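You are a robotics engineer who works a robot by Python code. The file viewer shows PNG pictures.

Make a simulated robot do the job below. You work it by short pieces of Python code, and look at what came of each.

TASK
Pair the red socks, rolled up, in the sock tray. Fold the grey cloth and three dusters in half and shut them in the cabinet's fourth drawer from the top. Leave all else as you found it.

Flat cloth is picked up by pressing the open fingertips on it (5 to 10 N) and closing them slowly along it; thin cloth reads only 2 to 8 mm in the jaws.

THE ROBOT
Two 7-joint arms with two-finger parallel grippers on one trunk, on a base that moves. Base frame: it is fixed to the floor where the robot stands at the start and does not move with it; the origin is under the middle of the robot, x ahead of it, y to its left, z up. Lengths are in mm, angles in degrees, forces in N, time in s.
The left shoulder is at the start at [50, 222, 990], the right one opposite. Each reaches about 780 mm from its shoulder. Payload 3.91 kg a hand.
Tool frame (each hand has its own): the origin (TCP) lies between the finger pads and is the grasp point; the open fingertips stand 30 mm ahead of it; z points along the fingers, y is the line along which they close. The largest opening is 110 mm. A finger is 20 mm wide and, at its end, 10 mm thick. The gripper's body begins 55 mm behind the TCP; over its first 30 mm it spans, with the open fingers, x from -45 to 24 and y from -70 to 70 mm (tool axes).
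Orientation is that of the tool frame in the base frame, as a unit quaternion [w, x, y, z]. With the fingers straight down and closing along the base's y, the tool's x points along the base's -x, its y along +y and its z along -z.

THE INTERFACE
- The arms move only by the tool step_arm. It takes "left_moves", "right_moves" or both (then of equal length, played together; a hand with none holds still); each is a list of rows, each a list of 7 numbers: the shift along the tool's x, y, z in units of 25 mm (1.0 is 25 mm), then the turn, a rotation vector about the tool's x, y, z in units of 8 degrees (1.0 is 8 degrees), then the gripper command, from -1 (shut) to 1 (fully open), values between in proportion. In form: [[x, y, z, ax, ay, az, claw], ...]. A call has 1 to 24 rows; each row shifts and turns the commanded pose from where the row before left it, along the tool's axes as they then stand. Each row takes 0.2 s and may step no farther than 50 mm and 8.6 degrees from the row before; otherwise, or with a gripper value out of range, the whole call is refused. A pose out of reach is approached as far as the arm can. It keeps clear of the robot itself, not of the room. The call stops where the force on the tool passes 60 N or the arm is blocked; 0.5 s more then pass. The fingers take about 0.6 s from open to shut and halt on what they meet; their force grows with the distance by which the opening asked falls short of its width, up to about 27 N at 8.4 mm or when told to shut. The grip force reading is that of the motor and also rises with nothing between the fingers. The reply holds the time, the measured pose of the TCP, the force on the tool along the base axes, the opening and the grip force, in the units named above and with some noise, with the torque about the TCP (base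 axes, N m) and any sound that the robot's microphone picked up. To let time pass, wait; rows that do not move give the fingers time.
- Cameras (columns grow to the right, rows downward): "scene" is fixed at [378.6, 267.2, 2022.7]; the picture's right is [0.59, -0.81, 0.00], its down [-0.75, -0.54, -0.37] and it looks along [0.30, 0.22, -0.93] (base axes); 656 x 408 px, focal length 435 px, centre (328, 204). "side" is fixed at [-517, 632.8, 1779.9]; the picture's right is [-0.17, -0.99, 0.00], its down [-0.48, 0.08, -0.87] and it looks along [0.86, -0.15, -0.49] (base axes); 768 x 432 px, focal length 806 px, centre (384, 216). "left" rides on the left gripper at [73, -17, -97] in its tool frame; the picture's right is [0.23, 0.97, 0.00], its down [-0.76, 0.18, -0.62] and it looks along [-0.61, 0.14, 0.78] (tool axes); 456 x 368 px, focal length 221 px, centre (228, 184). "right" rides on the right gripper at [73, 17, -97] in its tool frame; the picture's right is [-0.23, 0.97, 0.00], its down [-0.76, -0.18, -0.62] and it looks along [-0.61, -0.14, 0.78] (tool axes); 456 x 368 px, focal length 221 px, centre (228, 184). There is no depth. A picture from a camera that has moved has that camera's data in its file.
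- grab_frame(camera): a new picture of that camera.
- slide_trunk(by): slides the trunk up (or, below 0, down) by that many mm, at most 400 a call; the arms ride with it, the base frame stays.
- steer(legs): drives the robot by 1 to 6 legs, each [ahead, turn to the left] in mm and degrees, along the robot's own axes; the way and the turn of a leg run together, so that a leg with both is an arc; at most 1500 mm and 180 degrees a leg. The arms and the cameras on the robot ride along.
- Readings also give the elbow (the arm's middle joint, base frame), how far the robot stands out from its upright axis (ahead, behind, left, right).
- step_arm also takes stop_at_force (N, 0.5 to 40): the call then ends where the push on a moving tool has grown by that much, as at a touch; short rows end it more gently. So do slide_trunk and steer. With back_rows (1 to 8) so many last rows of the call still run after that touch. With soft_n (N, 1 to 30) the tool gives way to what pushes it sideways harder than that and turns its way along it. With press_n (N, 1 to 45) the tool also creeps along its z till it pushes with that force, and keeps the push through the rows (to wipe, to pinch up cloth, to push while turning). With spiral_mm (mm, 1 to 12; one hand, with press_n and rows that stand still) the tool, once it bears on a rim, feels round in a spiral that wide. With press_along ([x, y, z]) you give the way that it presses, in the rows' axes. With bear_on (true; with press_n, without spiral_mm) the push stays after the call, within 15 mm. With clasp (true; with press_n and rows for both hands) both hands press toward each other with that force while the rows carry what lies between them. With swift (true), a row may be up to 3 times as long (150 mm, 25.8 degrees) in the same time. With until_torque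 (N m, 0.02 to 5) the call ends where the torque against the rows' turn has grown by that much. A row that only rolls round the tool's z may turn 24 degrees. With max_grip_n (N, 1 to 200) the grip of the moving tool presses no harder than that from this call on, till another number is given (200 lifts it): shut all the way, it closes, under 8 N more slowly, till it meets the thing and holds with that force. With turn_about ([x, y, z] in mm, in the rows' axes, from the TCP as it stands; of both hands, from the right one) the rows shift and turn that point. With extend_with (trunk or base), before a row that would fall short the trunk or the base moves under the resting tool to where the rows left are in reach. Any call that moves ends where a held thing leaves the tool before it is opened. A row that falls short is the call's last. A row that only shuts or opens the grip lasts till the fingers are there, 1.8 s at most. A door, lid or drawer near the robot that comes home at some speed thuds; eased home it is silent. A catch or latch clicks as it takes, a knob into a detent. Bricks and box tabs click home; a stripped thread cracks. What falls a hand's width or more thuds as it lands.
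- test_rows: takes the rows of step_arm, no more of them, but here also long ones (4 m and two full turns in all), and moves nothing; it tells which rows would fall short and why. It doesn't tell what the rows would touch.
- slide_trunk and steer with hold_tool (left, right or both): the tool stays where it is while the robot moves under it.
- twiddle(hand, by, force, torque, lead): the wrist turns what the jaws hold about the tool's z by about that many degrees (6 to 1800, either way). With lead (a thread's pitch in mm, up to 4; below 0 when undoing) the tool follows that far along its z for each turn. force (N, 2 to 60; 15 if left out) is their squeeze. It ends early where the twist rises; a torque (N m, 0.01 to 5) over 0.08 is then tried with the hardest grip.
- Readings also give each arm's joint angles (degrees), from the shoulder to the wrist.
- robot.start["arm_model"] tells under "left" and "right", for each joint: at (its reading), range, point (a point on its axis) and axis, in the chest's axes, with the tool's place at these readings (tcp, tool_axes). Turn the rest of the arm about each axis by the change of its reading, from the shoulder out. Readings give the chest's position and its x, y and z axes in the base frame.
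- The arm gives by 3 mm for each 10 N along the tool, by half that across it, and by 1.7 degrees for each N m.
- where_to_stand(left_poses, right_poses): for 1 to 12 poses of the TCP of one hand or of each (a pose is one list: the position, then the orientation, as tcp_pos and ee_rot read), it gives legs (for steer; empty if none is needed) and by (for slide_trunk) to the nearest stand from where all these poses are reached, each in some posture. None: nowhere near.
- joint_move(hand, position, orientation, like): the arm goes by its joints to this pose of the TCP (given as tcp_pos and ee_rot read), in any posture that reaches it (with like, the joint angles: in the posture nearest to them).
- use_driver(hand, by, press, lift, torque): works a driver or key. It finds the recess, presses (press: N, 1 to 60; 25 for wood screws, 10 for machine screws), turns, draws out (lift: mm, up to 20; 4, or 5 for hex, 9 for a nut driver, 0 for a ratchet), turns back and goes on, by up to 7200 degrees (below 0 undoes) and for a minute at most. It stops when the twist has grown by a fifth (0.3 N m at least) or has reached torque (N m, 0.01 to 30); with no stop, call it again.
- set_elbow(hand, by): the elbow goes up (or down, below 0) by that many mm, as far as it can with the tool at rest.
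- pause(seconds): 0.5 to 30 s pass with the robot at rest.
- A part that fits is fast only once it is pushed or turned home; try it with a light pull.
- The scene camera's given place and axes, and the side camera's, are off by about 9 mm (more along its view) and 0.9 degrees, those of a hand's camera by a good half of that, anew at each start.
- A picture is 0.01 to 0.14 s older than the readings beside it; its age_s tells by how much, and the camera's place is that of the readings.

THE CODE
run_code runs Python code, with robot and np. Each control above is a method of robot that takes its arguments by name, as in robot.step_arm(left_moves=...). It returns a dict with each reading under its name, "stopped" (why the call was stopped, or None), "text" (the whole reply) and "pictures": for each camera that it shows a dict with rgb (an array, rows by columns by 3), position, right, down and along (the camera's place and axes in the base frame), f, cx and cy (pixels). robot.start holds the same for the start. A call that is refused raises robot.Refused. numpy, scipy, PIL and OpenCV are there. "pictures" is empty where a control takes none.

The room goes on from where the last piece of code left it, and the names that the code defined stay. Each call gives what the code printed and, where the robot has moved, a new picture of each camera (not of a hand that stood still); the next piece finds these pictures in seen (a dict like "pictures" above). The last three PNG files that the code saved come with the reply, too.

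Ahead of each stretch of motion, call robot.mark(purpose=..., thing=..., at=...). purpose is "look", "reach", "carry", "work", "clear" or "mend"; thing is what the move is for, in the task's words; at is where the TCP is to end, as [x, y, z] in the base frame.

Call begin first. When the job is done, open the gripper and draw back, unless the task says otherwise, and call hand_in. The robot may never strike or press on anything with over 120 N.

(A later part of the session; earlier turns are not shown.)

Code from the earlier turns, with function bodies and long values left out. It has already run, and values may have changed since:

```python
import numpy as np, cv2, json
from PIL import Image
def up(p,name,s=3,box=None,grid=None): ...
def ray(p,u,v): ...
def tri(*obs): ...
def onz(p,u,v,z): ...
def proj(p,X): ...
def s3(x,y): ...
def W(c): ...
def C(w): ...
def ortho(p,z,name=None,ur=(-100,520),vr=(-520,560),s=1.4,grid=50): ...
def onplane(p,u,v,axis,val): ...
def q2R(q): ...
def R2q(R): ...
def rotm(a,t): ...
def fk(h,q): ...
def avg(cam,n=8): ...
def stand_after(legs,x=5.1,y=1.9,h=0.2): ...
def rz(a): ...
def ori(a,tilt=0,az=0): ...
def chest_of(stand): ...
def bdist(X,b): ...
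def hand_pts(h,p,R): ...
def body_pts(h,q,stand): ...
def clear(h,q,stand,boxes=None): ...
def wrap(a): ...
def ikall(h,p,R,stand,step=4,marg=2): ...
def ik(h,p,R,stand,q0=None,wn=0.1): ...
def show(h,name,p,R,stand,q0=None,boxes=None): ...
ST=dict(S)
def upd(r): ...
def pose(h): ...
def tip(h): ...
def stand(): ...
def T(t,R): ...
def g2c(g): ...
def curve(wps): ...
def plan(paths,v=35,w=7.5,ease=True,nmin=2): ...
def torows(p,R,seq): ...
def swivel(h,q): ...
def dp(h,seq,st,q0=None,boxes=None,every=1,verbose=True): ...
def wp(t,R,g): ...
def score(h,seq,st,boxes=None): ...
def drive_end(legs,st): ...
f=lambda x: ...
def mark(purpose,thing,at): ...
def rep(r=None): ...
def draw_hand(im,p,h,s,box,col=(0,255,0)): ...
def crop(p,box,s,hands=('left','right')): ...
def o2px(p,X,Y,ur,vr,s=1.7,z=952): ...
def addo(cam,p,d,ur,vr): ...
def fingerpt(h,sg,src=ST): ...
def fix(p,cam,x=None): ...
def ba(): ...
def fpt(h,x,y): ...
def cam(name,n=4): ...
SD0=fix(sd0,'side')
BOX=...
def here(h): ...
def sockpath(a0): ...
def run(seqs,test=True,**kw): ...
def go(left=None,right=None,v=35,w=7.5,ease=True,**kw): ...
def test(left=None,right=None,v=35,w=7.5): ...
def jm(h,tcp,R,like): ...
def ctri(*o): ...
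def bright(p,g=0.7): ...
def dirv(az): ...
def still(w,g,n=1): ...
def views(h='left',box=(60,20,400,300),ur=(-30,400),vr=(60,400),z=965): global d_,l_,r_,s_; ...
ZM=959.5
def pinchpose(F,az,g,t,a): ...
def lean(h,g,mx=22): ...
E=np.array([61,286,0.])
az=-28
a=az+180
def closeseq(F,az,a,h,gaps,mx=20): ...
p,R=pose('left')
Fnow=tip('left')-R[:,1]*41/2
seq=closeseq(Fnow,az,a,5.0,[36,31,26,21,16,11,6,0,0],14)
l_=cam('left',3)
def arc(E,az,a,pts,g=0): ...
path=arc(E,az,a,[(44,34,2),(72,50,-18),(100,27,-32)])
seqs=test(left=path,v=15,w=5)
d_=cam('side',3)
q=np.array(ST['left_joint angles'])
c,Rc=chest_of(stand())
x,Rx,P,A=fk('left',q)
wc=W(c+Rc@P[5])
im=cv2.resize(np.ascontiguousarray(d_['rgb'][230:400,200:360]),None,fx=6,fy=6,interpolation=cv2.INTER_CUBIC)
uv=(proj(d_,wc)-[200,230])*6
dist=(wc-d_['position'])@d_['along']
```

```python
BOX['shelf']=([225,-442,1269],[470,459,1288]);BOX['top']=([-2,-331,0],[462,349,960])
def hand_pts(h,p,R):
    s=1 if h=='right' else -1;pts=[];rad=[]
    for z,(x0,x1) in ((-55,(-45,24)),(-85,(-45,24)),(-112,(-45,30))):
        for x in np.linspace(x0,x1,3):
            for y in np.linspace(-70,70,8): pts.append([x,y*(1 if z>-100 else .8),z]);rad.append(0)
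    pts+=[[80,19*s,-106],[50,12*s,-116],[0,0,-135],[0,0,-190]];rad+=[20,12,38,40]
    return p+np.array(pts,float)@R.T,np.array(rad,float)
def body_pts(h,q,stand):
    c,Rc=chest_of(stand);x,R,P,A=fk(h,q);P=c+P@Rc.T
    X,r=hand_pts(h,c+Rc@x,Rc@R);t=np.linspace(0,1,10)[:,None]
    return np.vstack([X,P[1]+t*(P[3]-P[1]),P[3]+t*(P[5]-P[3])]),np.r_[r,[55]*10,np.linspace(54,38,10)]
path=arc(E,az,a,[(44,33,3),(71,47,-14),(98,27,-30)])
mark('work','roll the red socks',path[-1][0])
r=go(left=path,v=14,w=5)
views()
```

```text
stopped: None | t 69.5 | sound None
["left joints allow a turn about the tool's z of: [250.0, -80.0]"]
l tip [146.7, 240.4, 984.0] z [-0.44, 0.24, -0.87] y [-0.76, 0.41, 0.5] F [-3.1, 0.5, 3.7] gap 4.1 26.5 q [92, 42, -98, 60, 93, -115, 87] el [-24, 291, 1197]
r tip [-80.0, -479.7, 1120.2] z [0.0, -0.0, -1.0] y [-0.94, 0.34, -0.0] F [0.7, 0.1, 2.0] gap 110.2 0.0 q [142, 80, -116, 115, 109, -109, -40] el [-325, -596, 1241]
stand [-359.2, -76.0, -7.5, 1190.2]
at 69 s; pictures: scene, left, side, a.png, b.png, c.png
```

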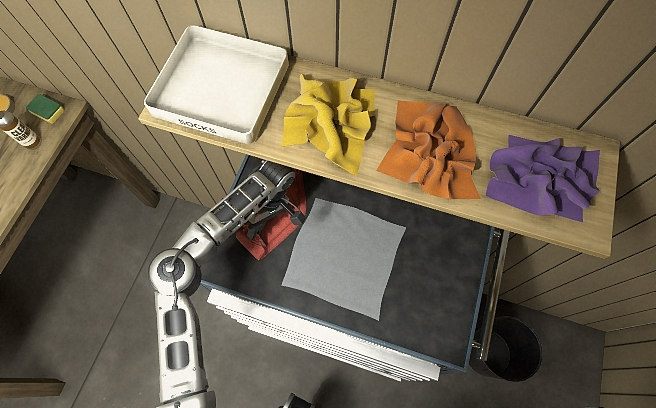

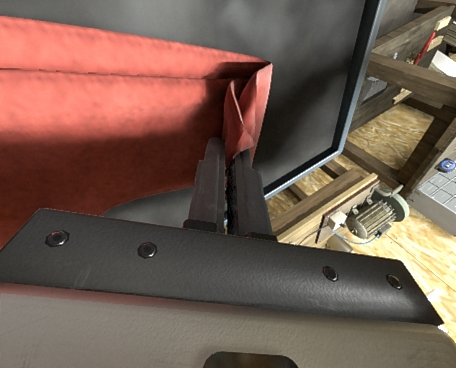

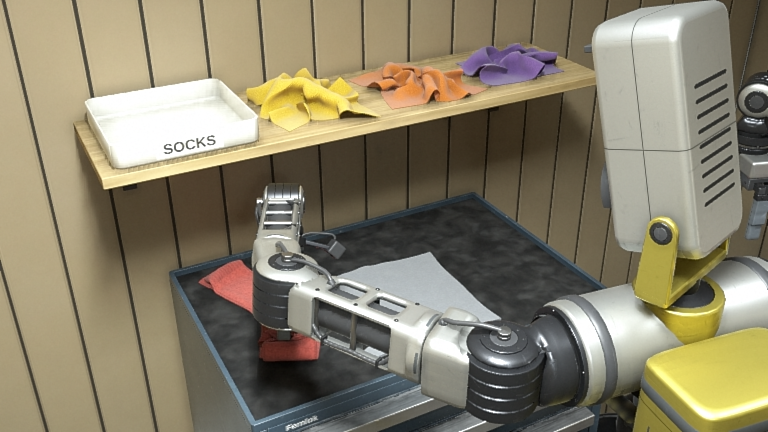

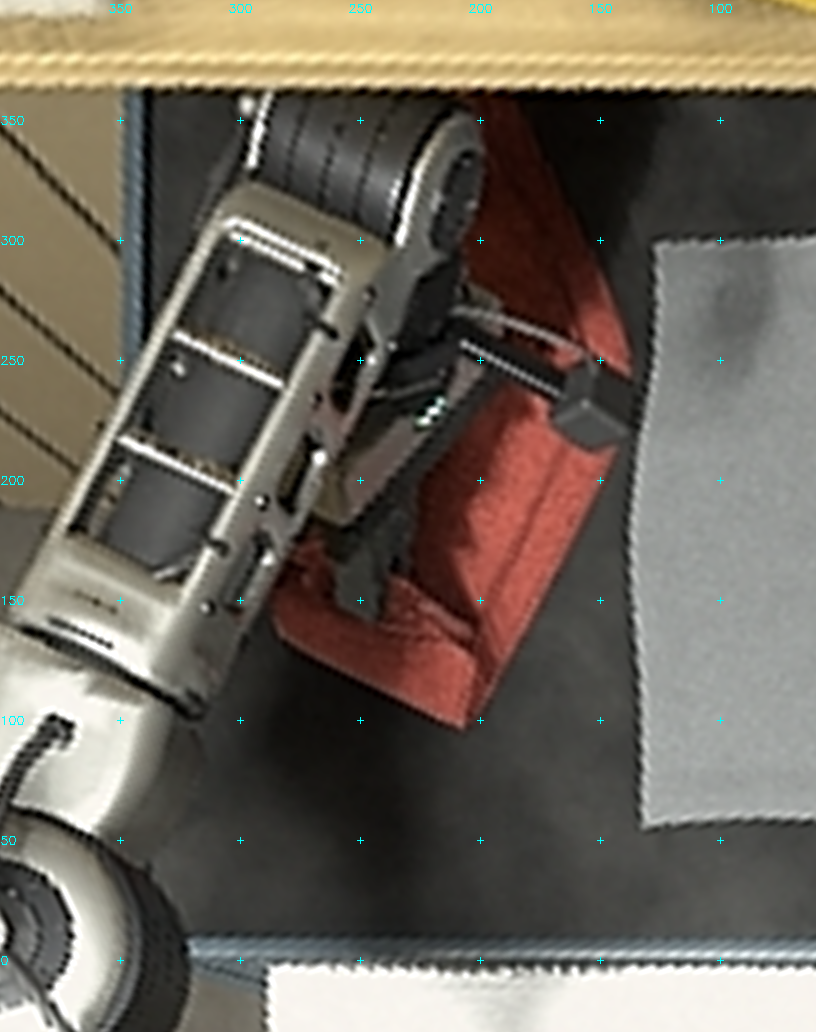

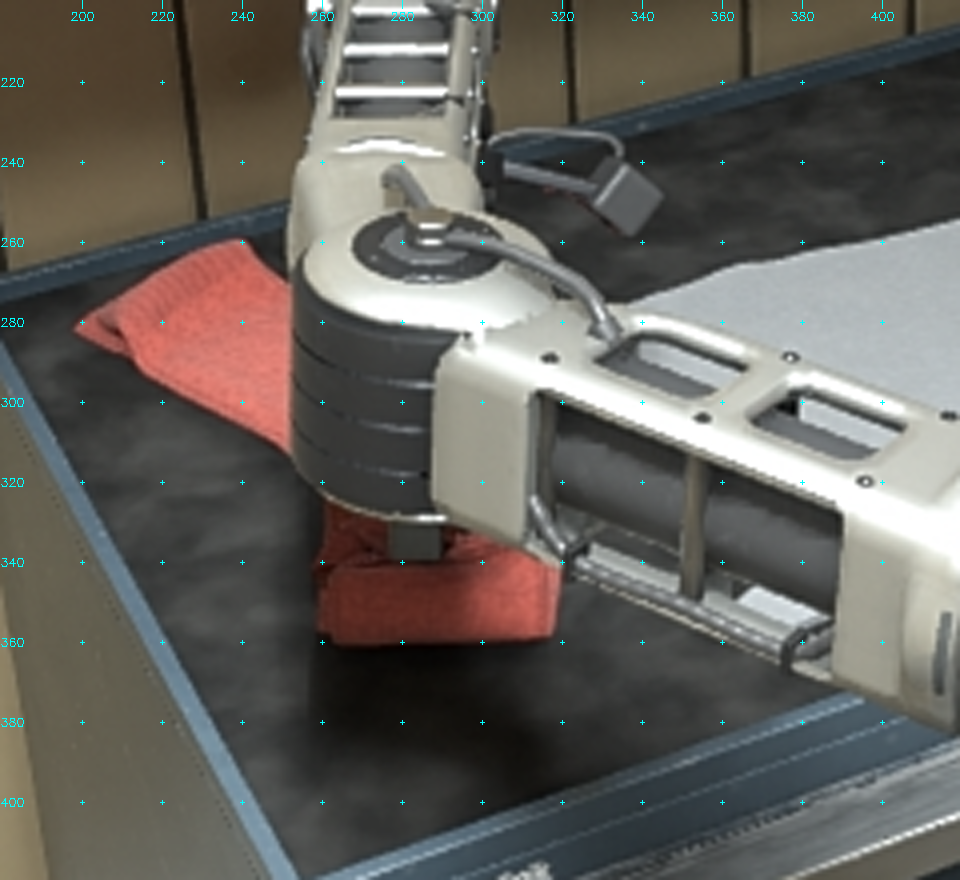

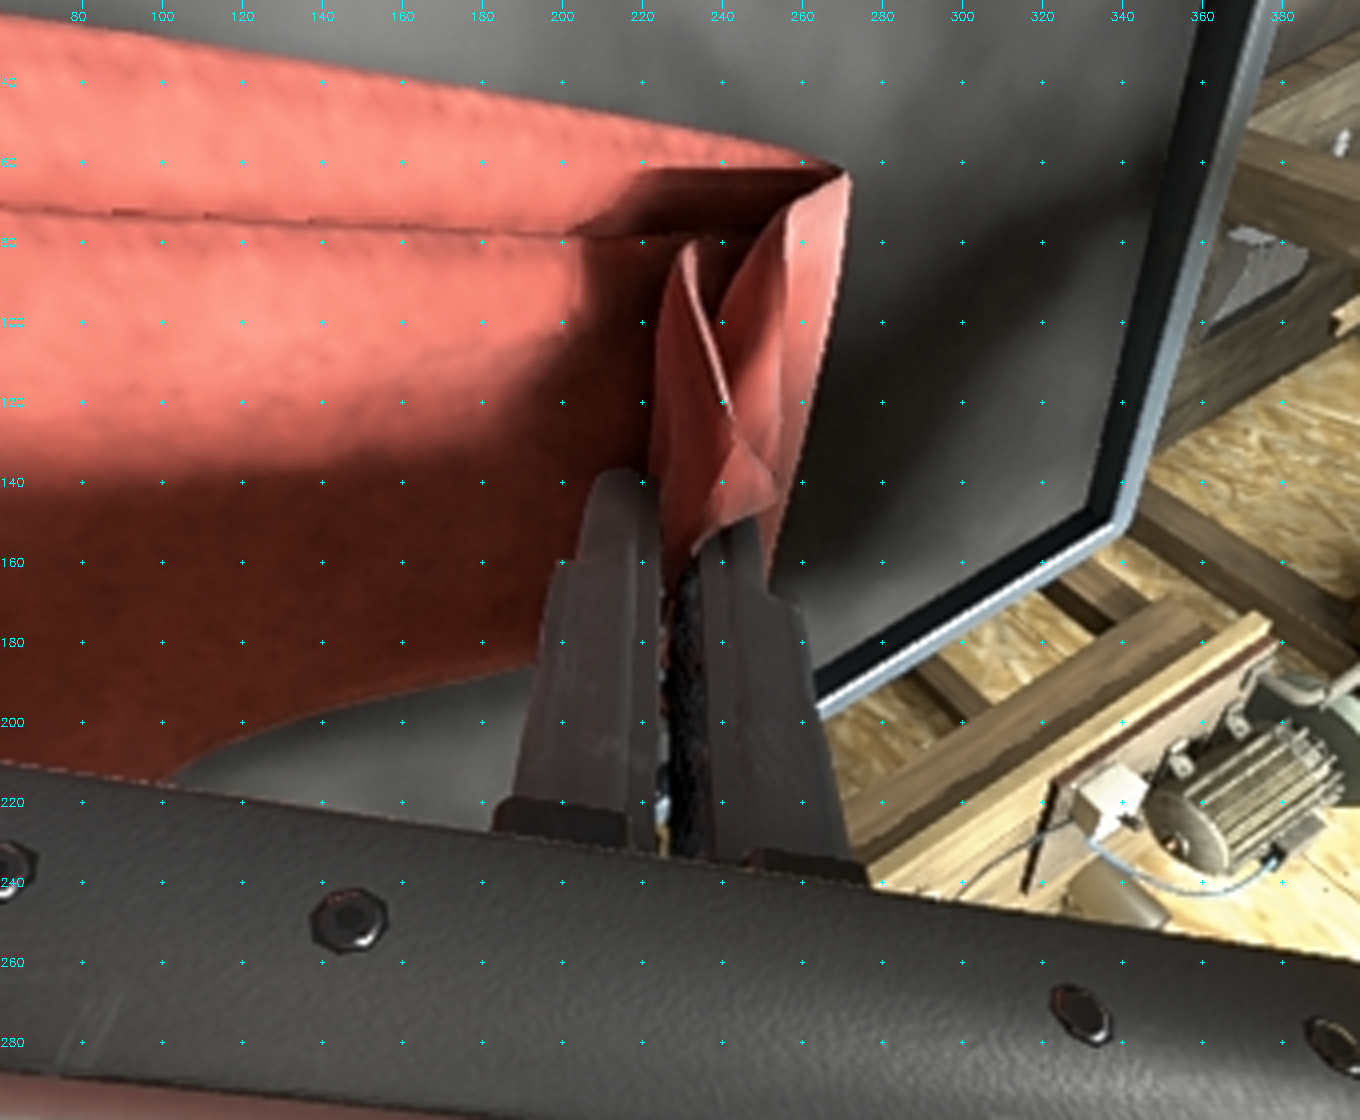

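```python
p0=arc(E,az,a,[(101,20,-27)])[0]
seq=plan({'left':[here('left'),p0]},v=12,ease=False,nmin=1)['left']+still(p0,18)
E2=E+dirv(az)*67+np.array([-2,-5,0]);print(E2)
F2=E2+dirv(az)*32+[0,0,ZM+12]
pre=pinchpose(F2+[0,0,22],az,42,lean(12,42),a)
b=plan({'left':[(p0[0],p0[1],18)]+arc(E,az,a,[(128,22,-20)],18)+arc(E,az,a,[(122,40,-6)],28)+[pre]},v=14,w=6)['left']
dp('left',seq+b,stand(),np.array(ST['left_joint angles']),verbose=False)
mark('work','roll the red socks',pre[0])
r=run({'left':seq+b})
views()
```

```text
[118.15748872 249.54540529   0.        ]
max joint step 9.0 min clear {'shelf': (20, 5), 'tray': (46, 5), 'top': (63, 0), 'handles': (123, 11), 'wall': (182, 3)}
stopped: None | t 72.4 | sound None
["left joints allow a turn about the tool's z of: [260.0, -70.0]"]
l tip [128.8, 243.2, 988.8] z [0.2, -0.11, -0.97] y [-0.86, 0.46, -0.23] F [-0.5, 0.4, 2.1] gap 41.1 0.0 q [90, 78, -88, 105, 89, -79, 96] el [-164, 412, 1193]
r tip [-80.0, -479.7, 1120.2] z [0.0, -0.0, -1.0] y [-0.94, 0.34, -0.0] F [1.1, 1.3, 2.1] gap 110.2 0.0 q [141, 80, -116, 116, 109, -108, -40] el [-325, -597, 1242]
stand [-359.1, -76.0, -7.5, 1191.6]
at 72 s; pictures: scene, left, side, a.png, b.png, c.png
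```

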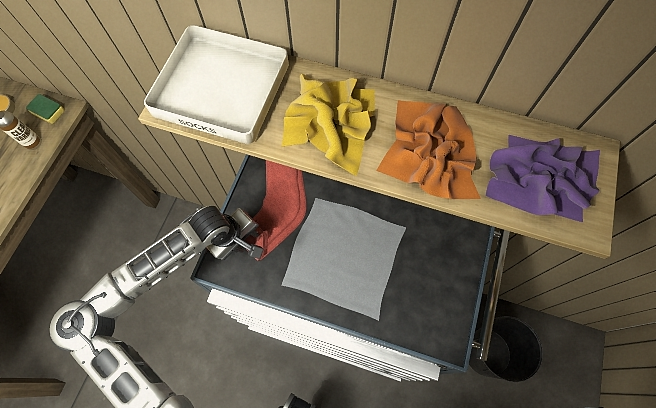

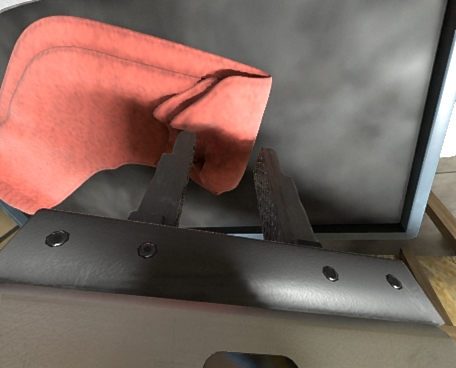

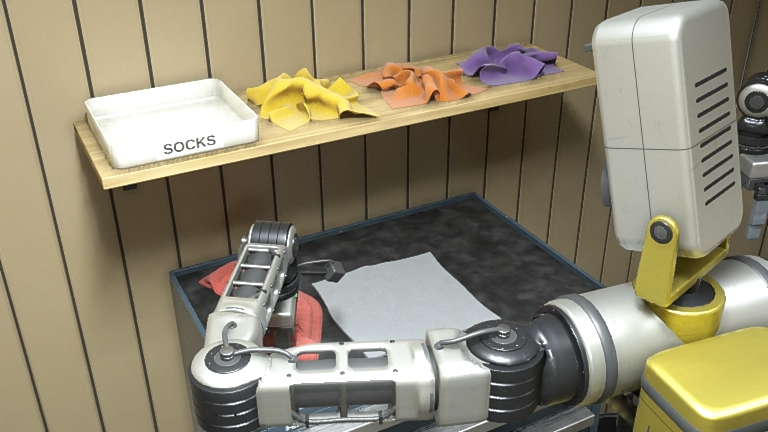

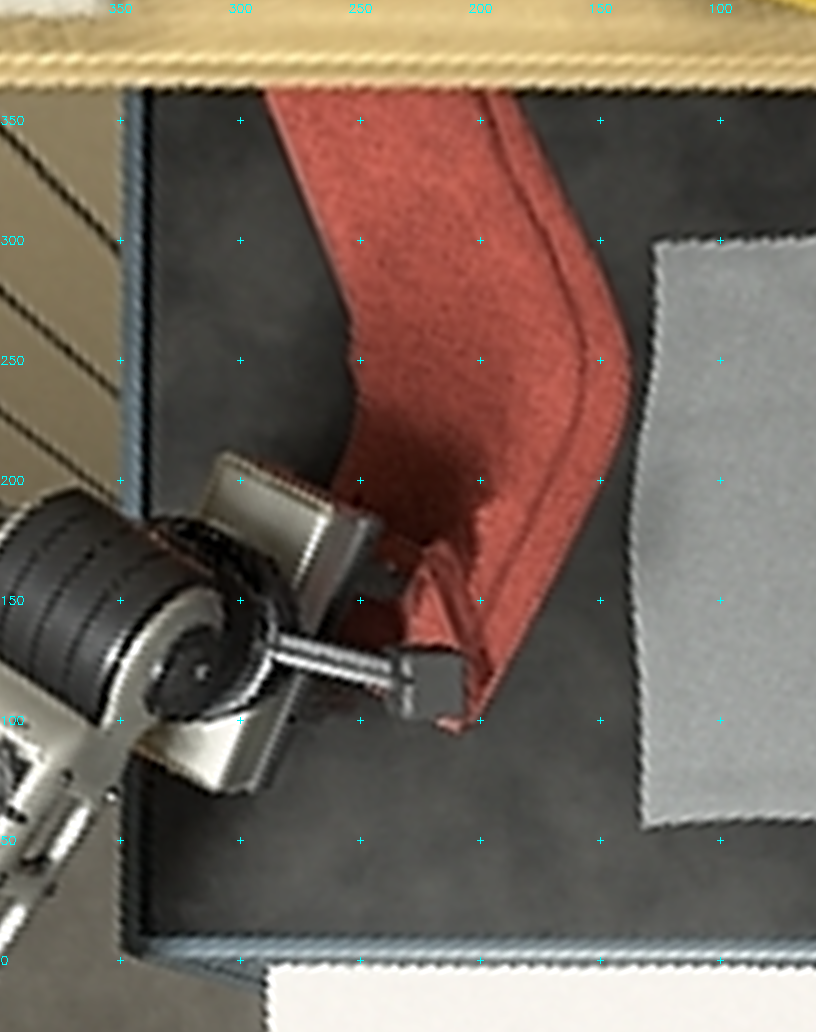

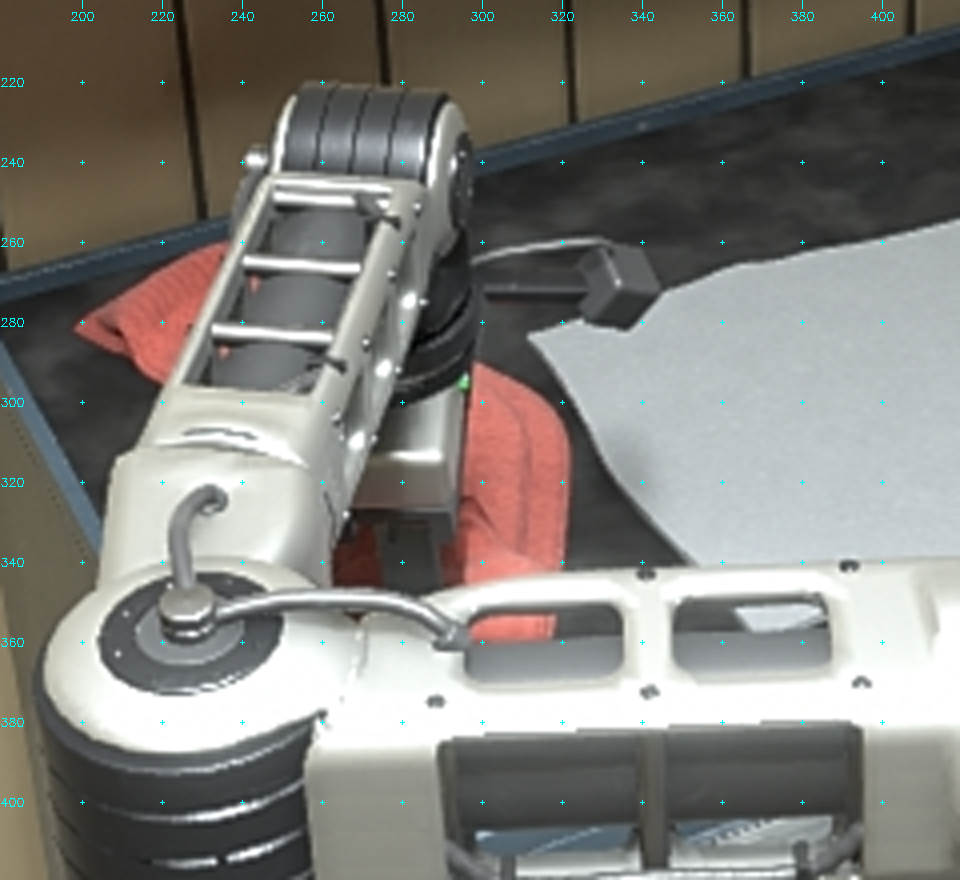

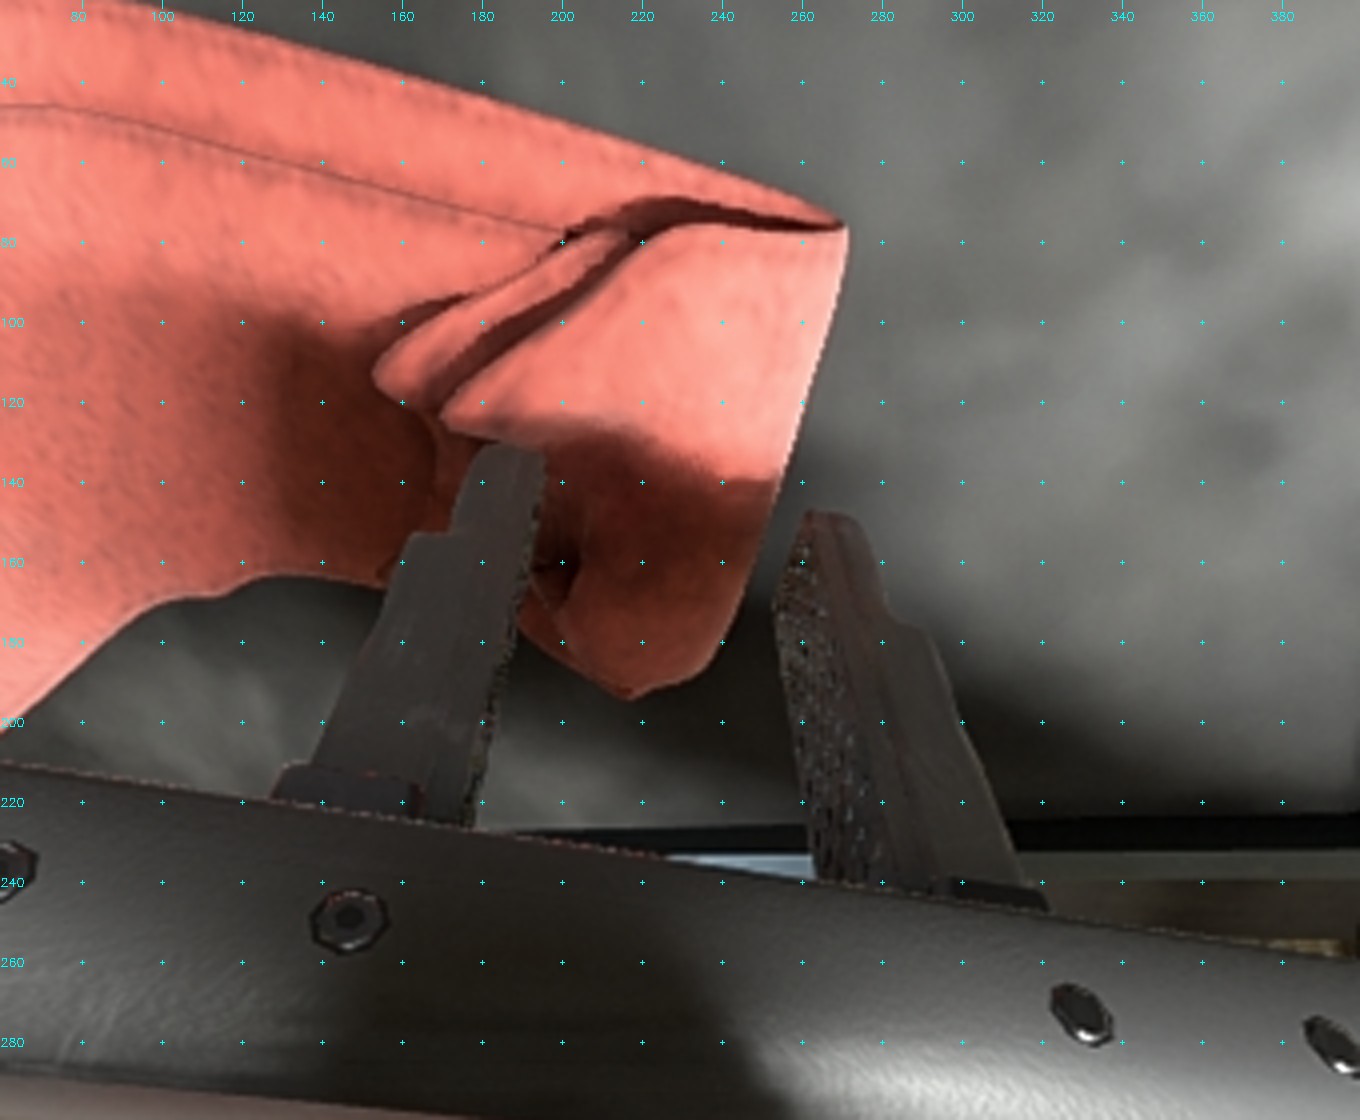

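```python
for n,(u,v,z) in dict(R=(271,77,964),M=(254,140,966),L=(240,180,968),tip=(153,113,970),tip2=(170,124,974),Lb=(216,194,975)).items(): print(n,C(onz(l_,u,v,z)).round(1))
ortho(l_,966,'a.png',(50,310),(110,340),4,25)
```

```text
R [ 96.3 208.2 964. ]
M [114.1 246.6 966. ]
L [131.6 278.5 968. ]
tip [182.2 212.5 970. ]
tip2 [169.9 221.6 974. ]
Lb [153.  285.7 975. ]
at 72 s; pictures: a.png
```

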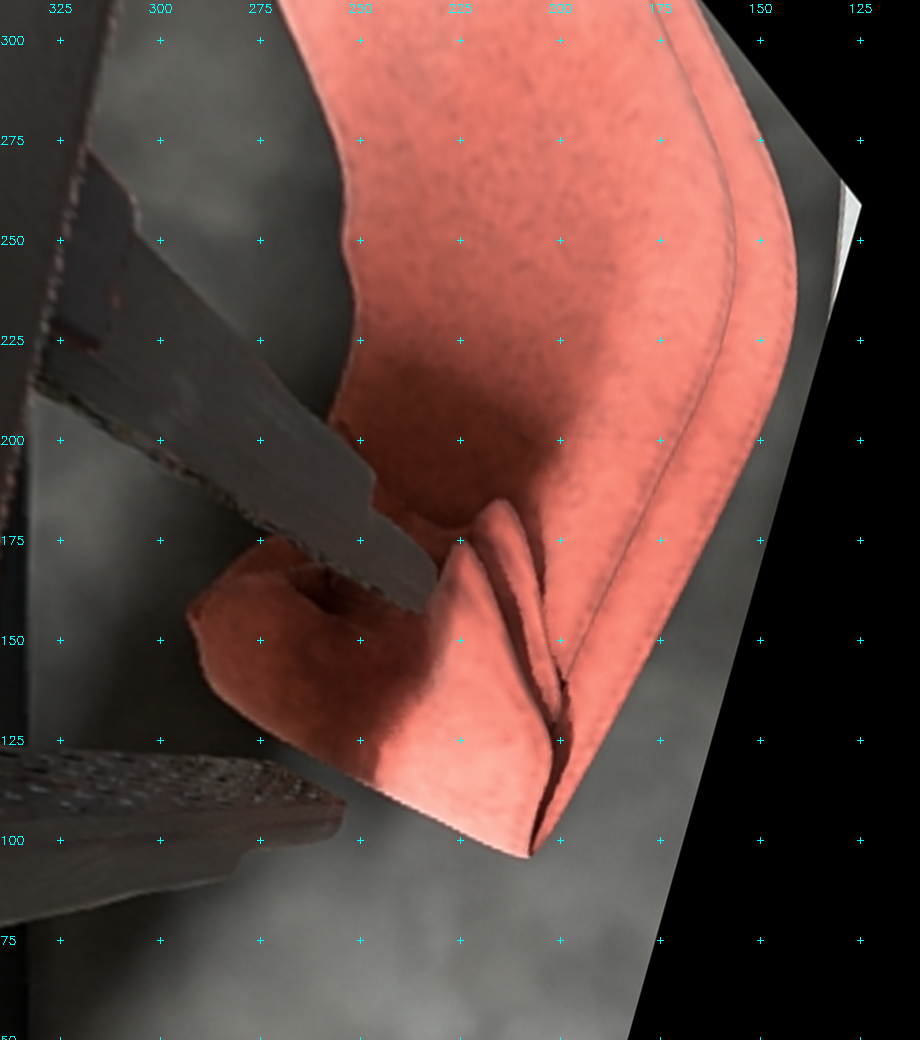

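```python
def scoop(E,az,h,g0=42,m=8,hc=None,mx=18,press=7,thing='roll of red socks'):
    a=az+180;F=np.array([E[0],E[1],0.])+dirv(az)*(g0-m)+[0,0,ZM+h];t=lean(h,g0,mx)
    mark('reach',thing,pinchpose(F,az,g0,t,a)[0])
    go(left=[pinchpose(F+[0,0,9],az,g0,t,a),pinchpose(F+[0,0,1.2],az,g0,t,a)],v=12)
    r=robot.step_arm(left_moves=[[0,0,0,0,0,0,g2c(g0)]]*3,press_n=press);rep(r)
    p,R=pose('left');Fn=tip('left')-R[:,1]*g0/2;print('front edge',Fn.round(1),'moment',ST['left_moment'])
    return Fn
E=np.array([114,246,0.]);az=-27;a=az+180
Fn=scoop(E,az,12)
l_=cam('left',3);up(l_,'c.png',4,(60,20,400,300),20)
```

```text
stopped: None | t 73.5 | sound None
["left joints allow a turn about the tool's z of: [270.0, -70.0]"]
l tip [126.1, 240.5, 968.2] z [0.2, -0.1, -0.97] y [-0.87, 0.44, -0.23] F [-1.0, 0.9, 3.7] gap 41.1 0.0 q [88, 79, -89, 106, 87, -76, 98] el [-165, 413, 1189]
r tip [-80.0, -479.8, 1120.2] z [0.0, -0.0, -1.0] y [-0.94, 0.34, -0.0] F [1.1, 1.3, 2.1] gap 110.2 0.1 q [141, 80, -116, 116, 109, -108, -40] el [-325, -597, 1242]
stand [-359.1, -76.0, -7.5, 1191.7]
stopped: None | t 74.3 | sound None
["left joints allow a turn about the tool's z of: [270.0, -70.0]"]
l tip [126.6, 240.7, 967.0] z [0.2, -0.11, -0.97] y [-0.87, 0.44, -0.23] F [-1.2, 1.0, 5.7] gap 41.1 0.0 q [88, 79, -89, 106, 87, -76, 98] el [-165, 413, 1189]
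r tip [-79.9, -479.9, 1120.2] z [0.01, -0.0, -1.0] y [-0.94, 0.34, -0.01] F [1.1, 1.3, 2.2] gap 110.2 0.1 q [141, 80, -116, 116, 109, -108, -40] el [-325, -597, 1242]
stand [-359.2, -76.0, -7.5, 1191.7]
front edge [144.9 231.5 971.8] moment [0.05, -0.24, 0.18]
at 74 s; pictures: scene, left, side, c.png
```

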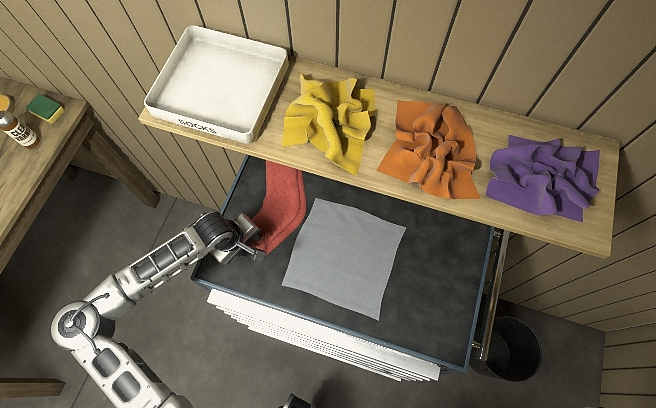

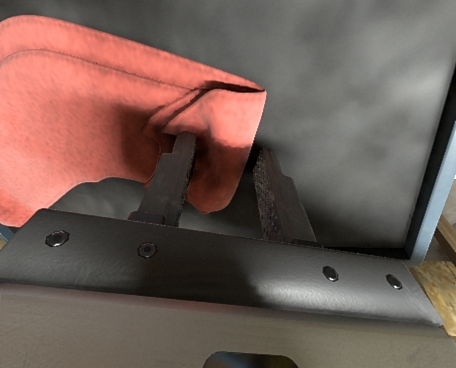

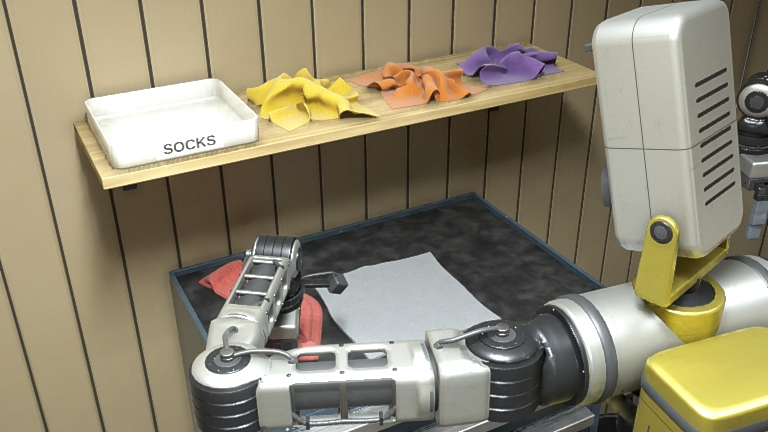

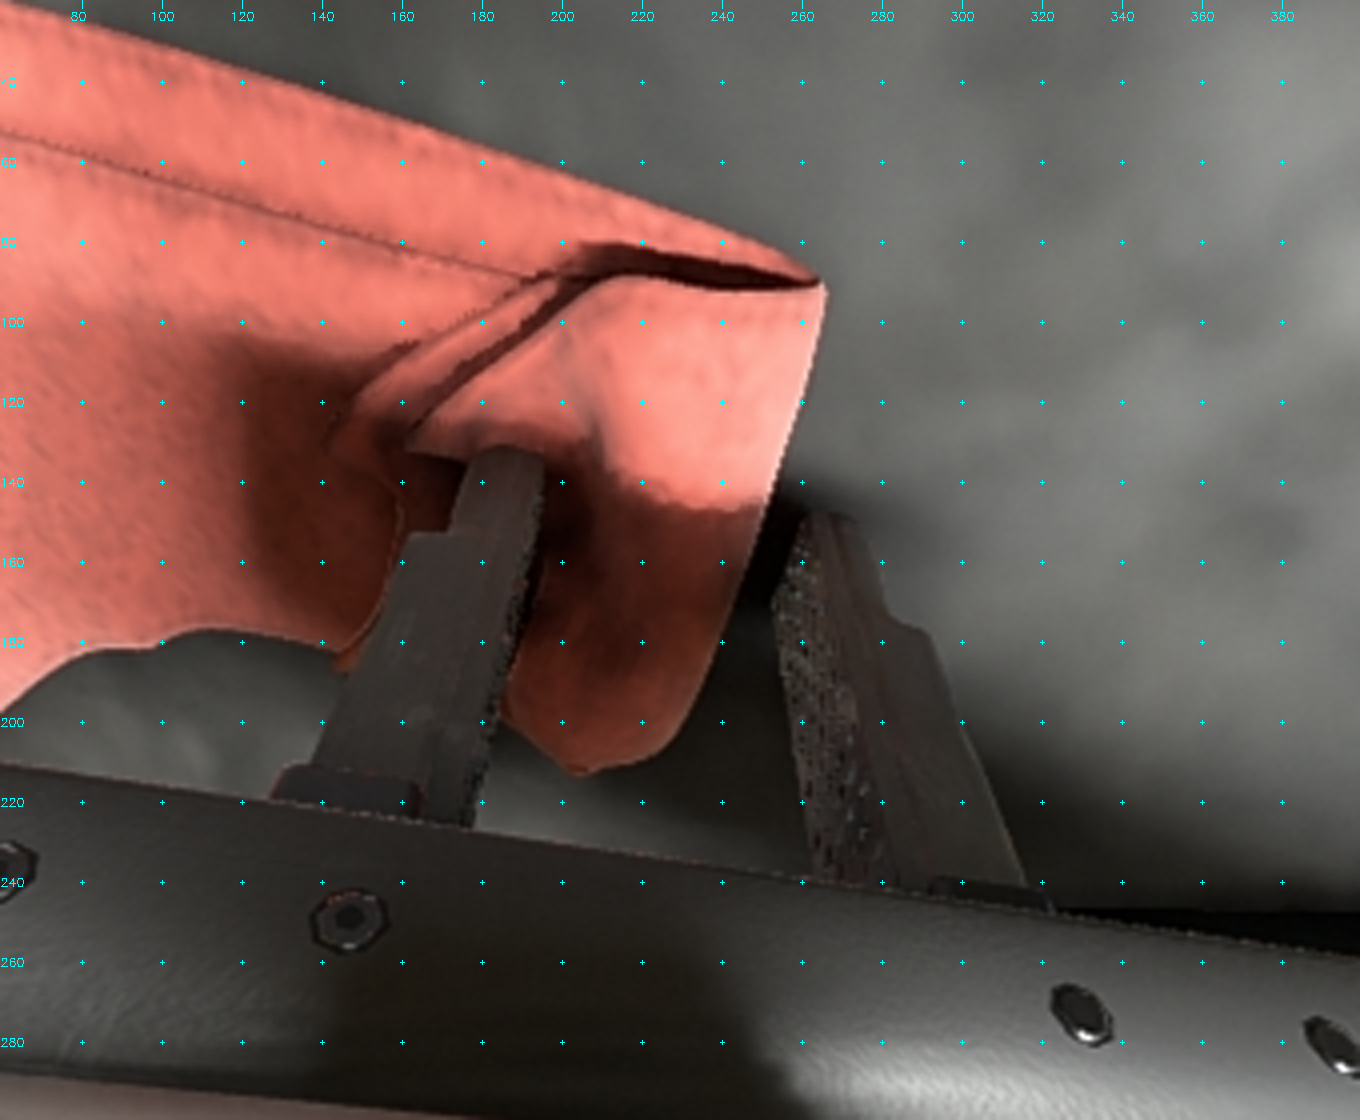

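```python
def closeseq(F,az,a,h,gaps,mx=20,gmin=8): return [pinchpose(F,az,max(g,gmin),lean(h,max(g,gmin),mx),a)[:2]+(g,) for g in gaps]
mark('work','roll the red socks',pose('left')[0])
r=run({'left':closeseq(Fn,az,a,12,[36,31,26,21,16,10,0,0],20,11)},press_n=7)
l_=cam('left',3);up(l_,'c.png',4,(60,20,400,300),20)
```

```text
stopped: None | t 76.7 | sound None
["left joints allow a turn about the tool's z of: [270.0, -70.0]"]
l tip [141.1, 233.0, 967.1] z [0.31, -0.16, -0.94] y [-0.84, 0.42, -0.35] F [-1.3, 1.1, 6.4] gap 7.5 15.4 q [86, 80, -89, 108, 85, -67, 99] el [-173, 417, 1187]
r tip [-80.2, -479.9, 1120.2] z [0.01, -0.0, -1.0] y [-0.94, 0.34, -0.01] F [1.5, 1.0, 1.9] gap 110.2 0.0 q [141, 80, -116, 116, 109, -108, -40] el [-325, -597, 1242]
stand [-359.5, -76.1, -7.5, 1191.7]
at 77 s; pictures: scene, left, side, c.png
```

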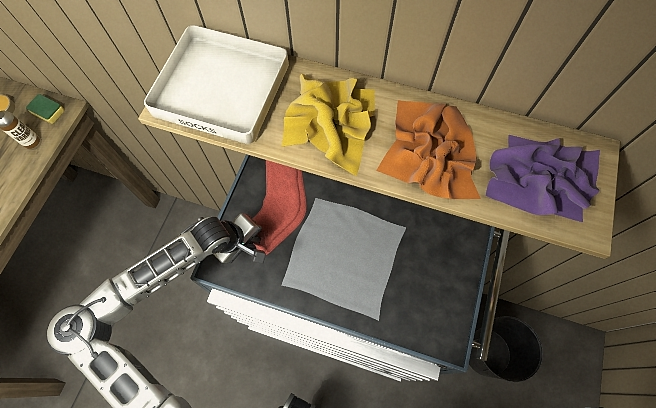

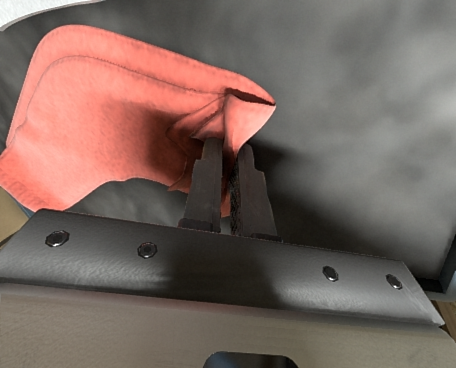

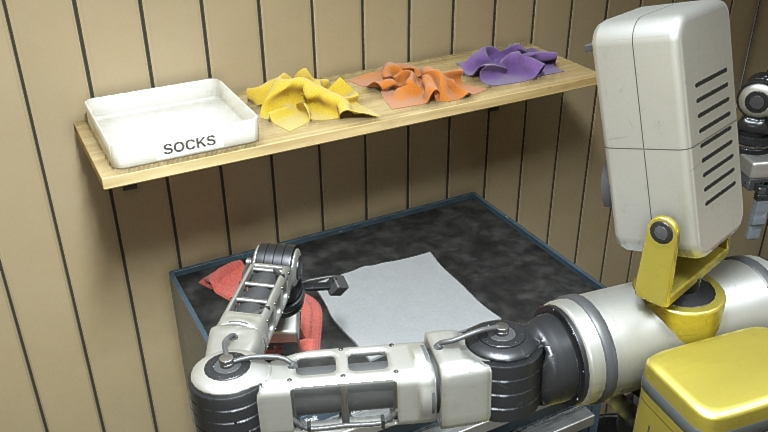

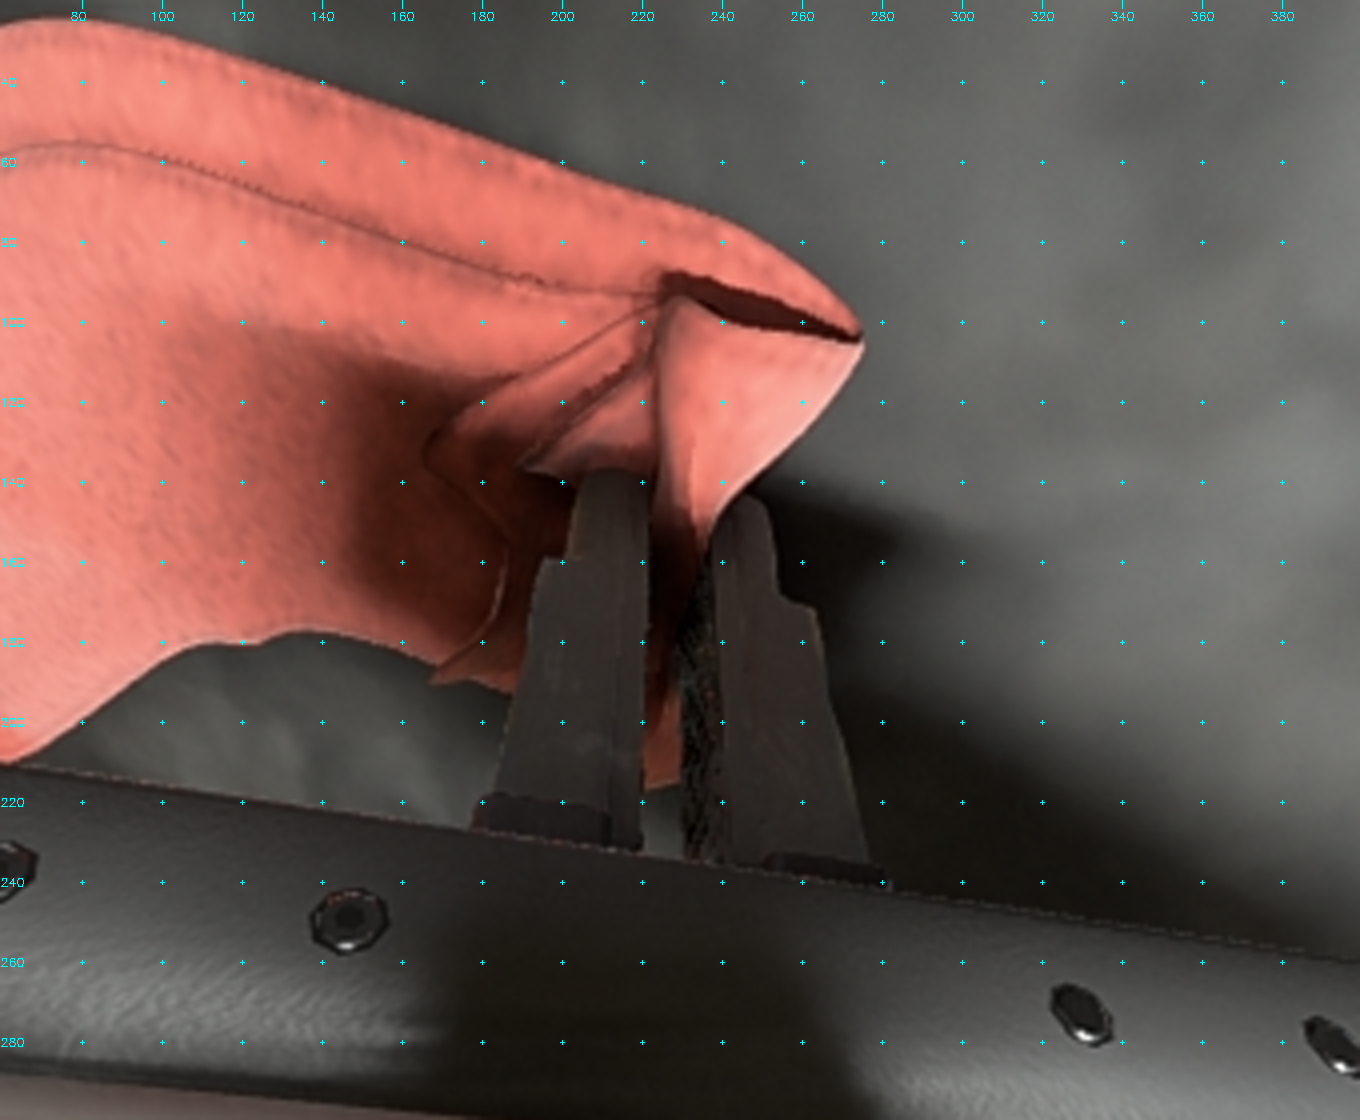

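```python
def flip(E,az,pts,gopen,slide,nextF,nextaz,nextg,nextt,lift=22,dry=False,az2=None):
    a=az+180
    path=arc(E,az,a,pts);seq=plan({'left':[here('left')]+path},v=13,w=5.5)['left']
    p0=path[-1];seq+=still(p0,gopen)
    pre=pinchpose(np.array(nextF)+[0,0,lift],nextaz,nextg,nextt,nextaz+180)
    seq+=plan({'left':[(p0[0],p0[1],gopen)]+arc(E,az,a,slide[:1],gopen)+arc(E,az,a,slide[1:],gopen+8)+[pre]},v=14,w=6)['left']
    print(len(seq));dp('left',seq,stand(),np.array(ST['left_joint angles']),verbose=False)
    if dry: return seq
    mark('work','roll the red socks',pre[0]);return run({'left':seq})
E3=E+dirv(az)*57;F3=E3+dirv(az)*36+[0,0,ZM+18]
seq=flip(E,az,[(38,28,10),(60,40,-3),(88,27,-18)],22,[(112,27,-15),(108,44,4)],F3,az,46,18,dry=True)
print(robot.test_rows(left_moves=torows(*pose('left'),seq[:24]))['text'])
```

```text
20
max joint step 8.0 min clear {'shelf': (9, 14), 'tray': (39, 14), 'top': (73, 0), 'handles': (106, 0), 'wall': (150, 11)}
every row is in reach
at 77 s; pictures: scene, side
```

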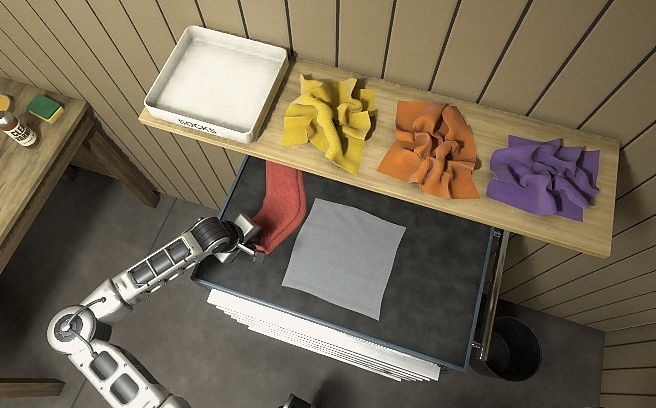

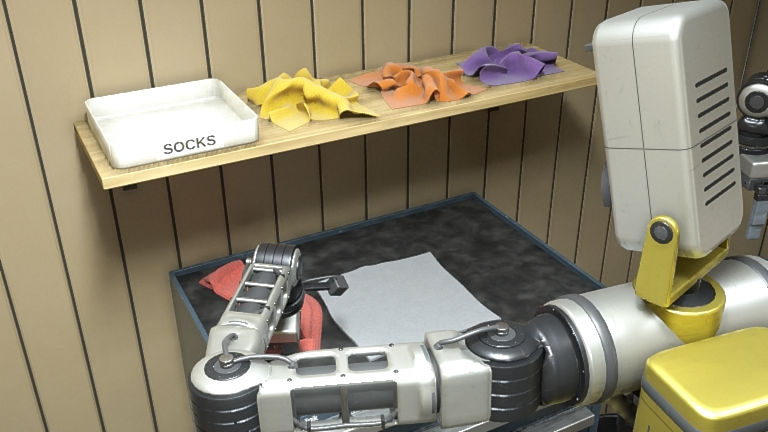

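```python
path=arc(E,az,a,[(38,28,10),(60,39,-3),(88,26,-19)])
mark('work','roll the red socks',path[-1][0])
r=go(left=path,v=13,w=5.5)
views()
```

```text
stopped: None | t 78.9 | sound None
["left joints allow a turn about the tool's z of: [250.0, -80.0]"]
l tip [192.3, 205.7, 983.3] z [-0.29, 0.15, -0.94] y [-0.84, 0.43, 0.33] F [-2.5, 0.1, 2.5] gap 7.1 15.6 q [91, 38, -92, 55, 90, -108, 87] el [-15, 272, 1195]
r tip [-80.0, -479.8, 1120.2] z [0.0, -0.0, -1.0] y [-0.94, 0.34, -0.0] F [1.2, 1.4, 1.8] gap 110.2 0.1 q [141, 80, -116, 116, 109, -108, -40] el [-325, -597, 1242]
stand [-359.1, -76.0, -7.5, 1191.7]
at 82 s; pictures: scene, left, side, a.png, b.png, c.png
```

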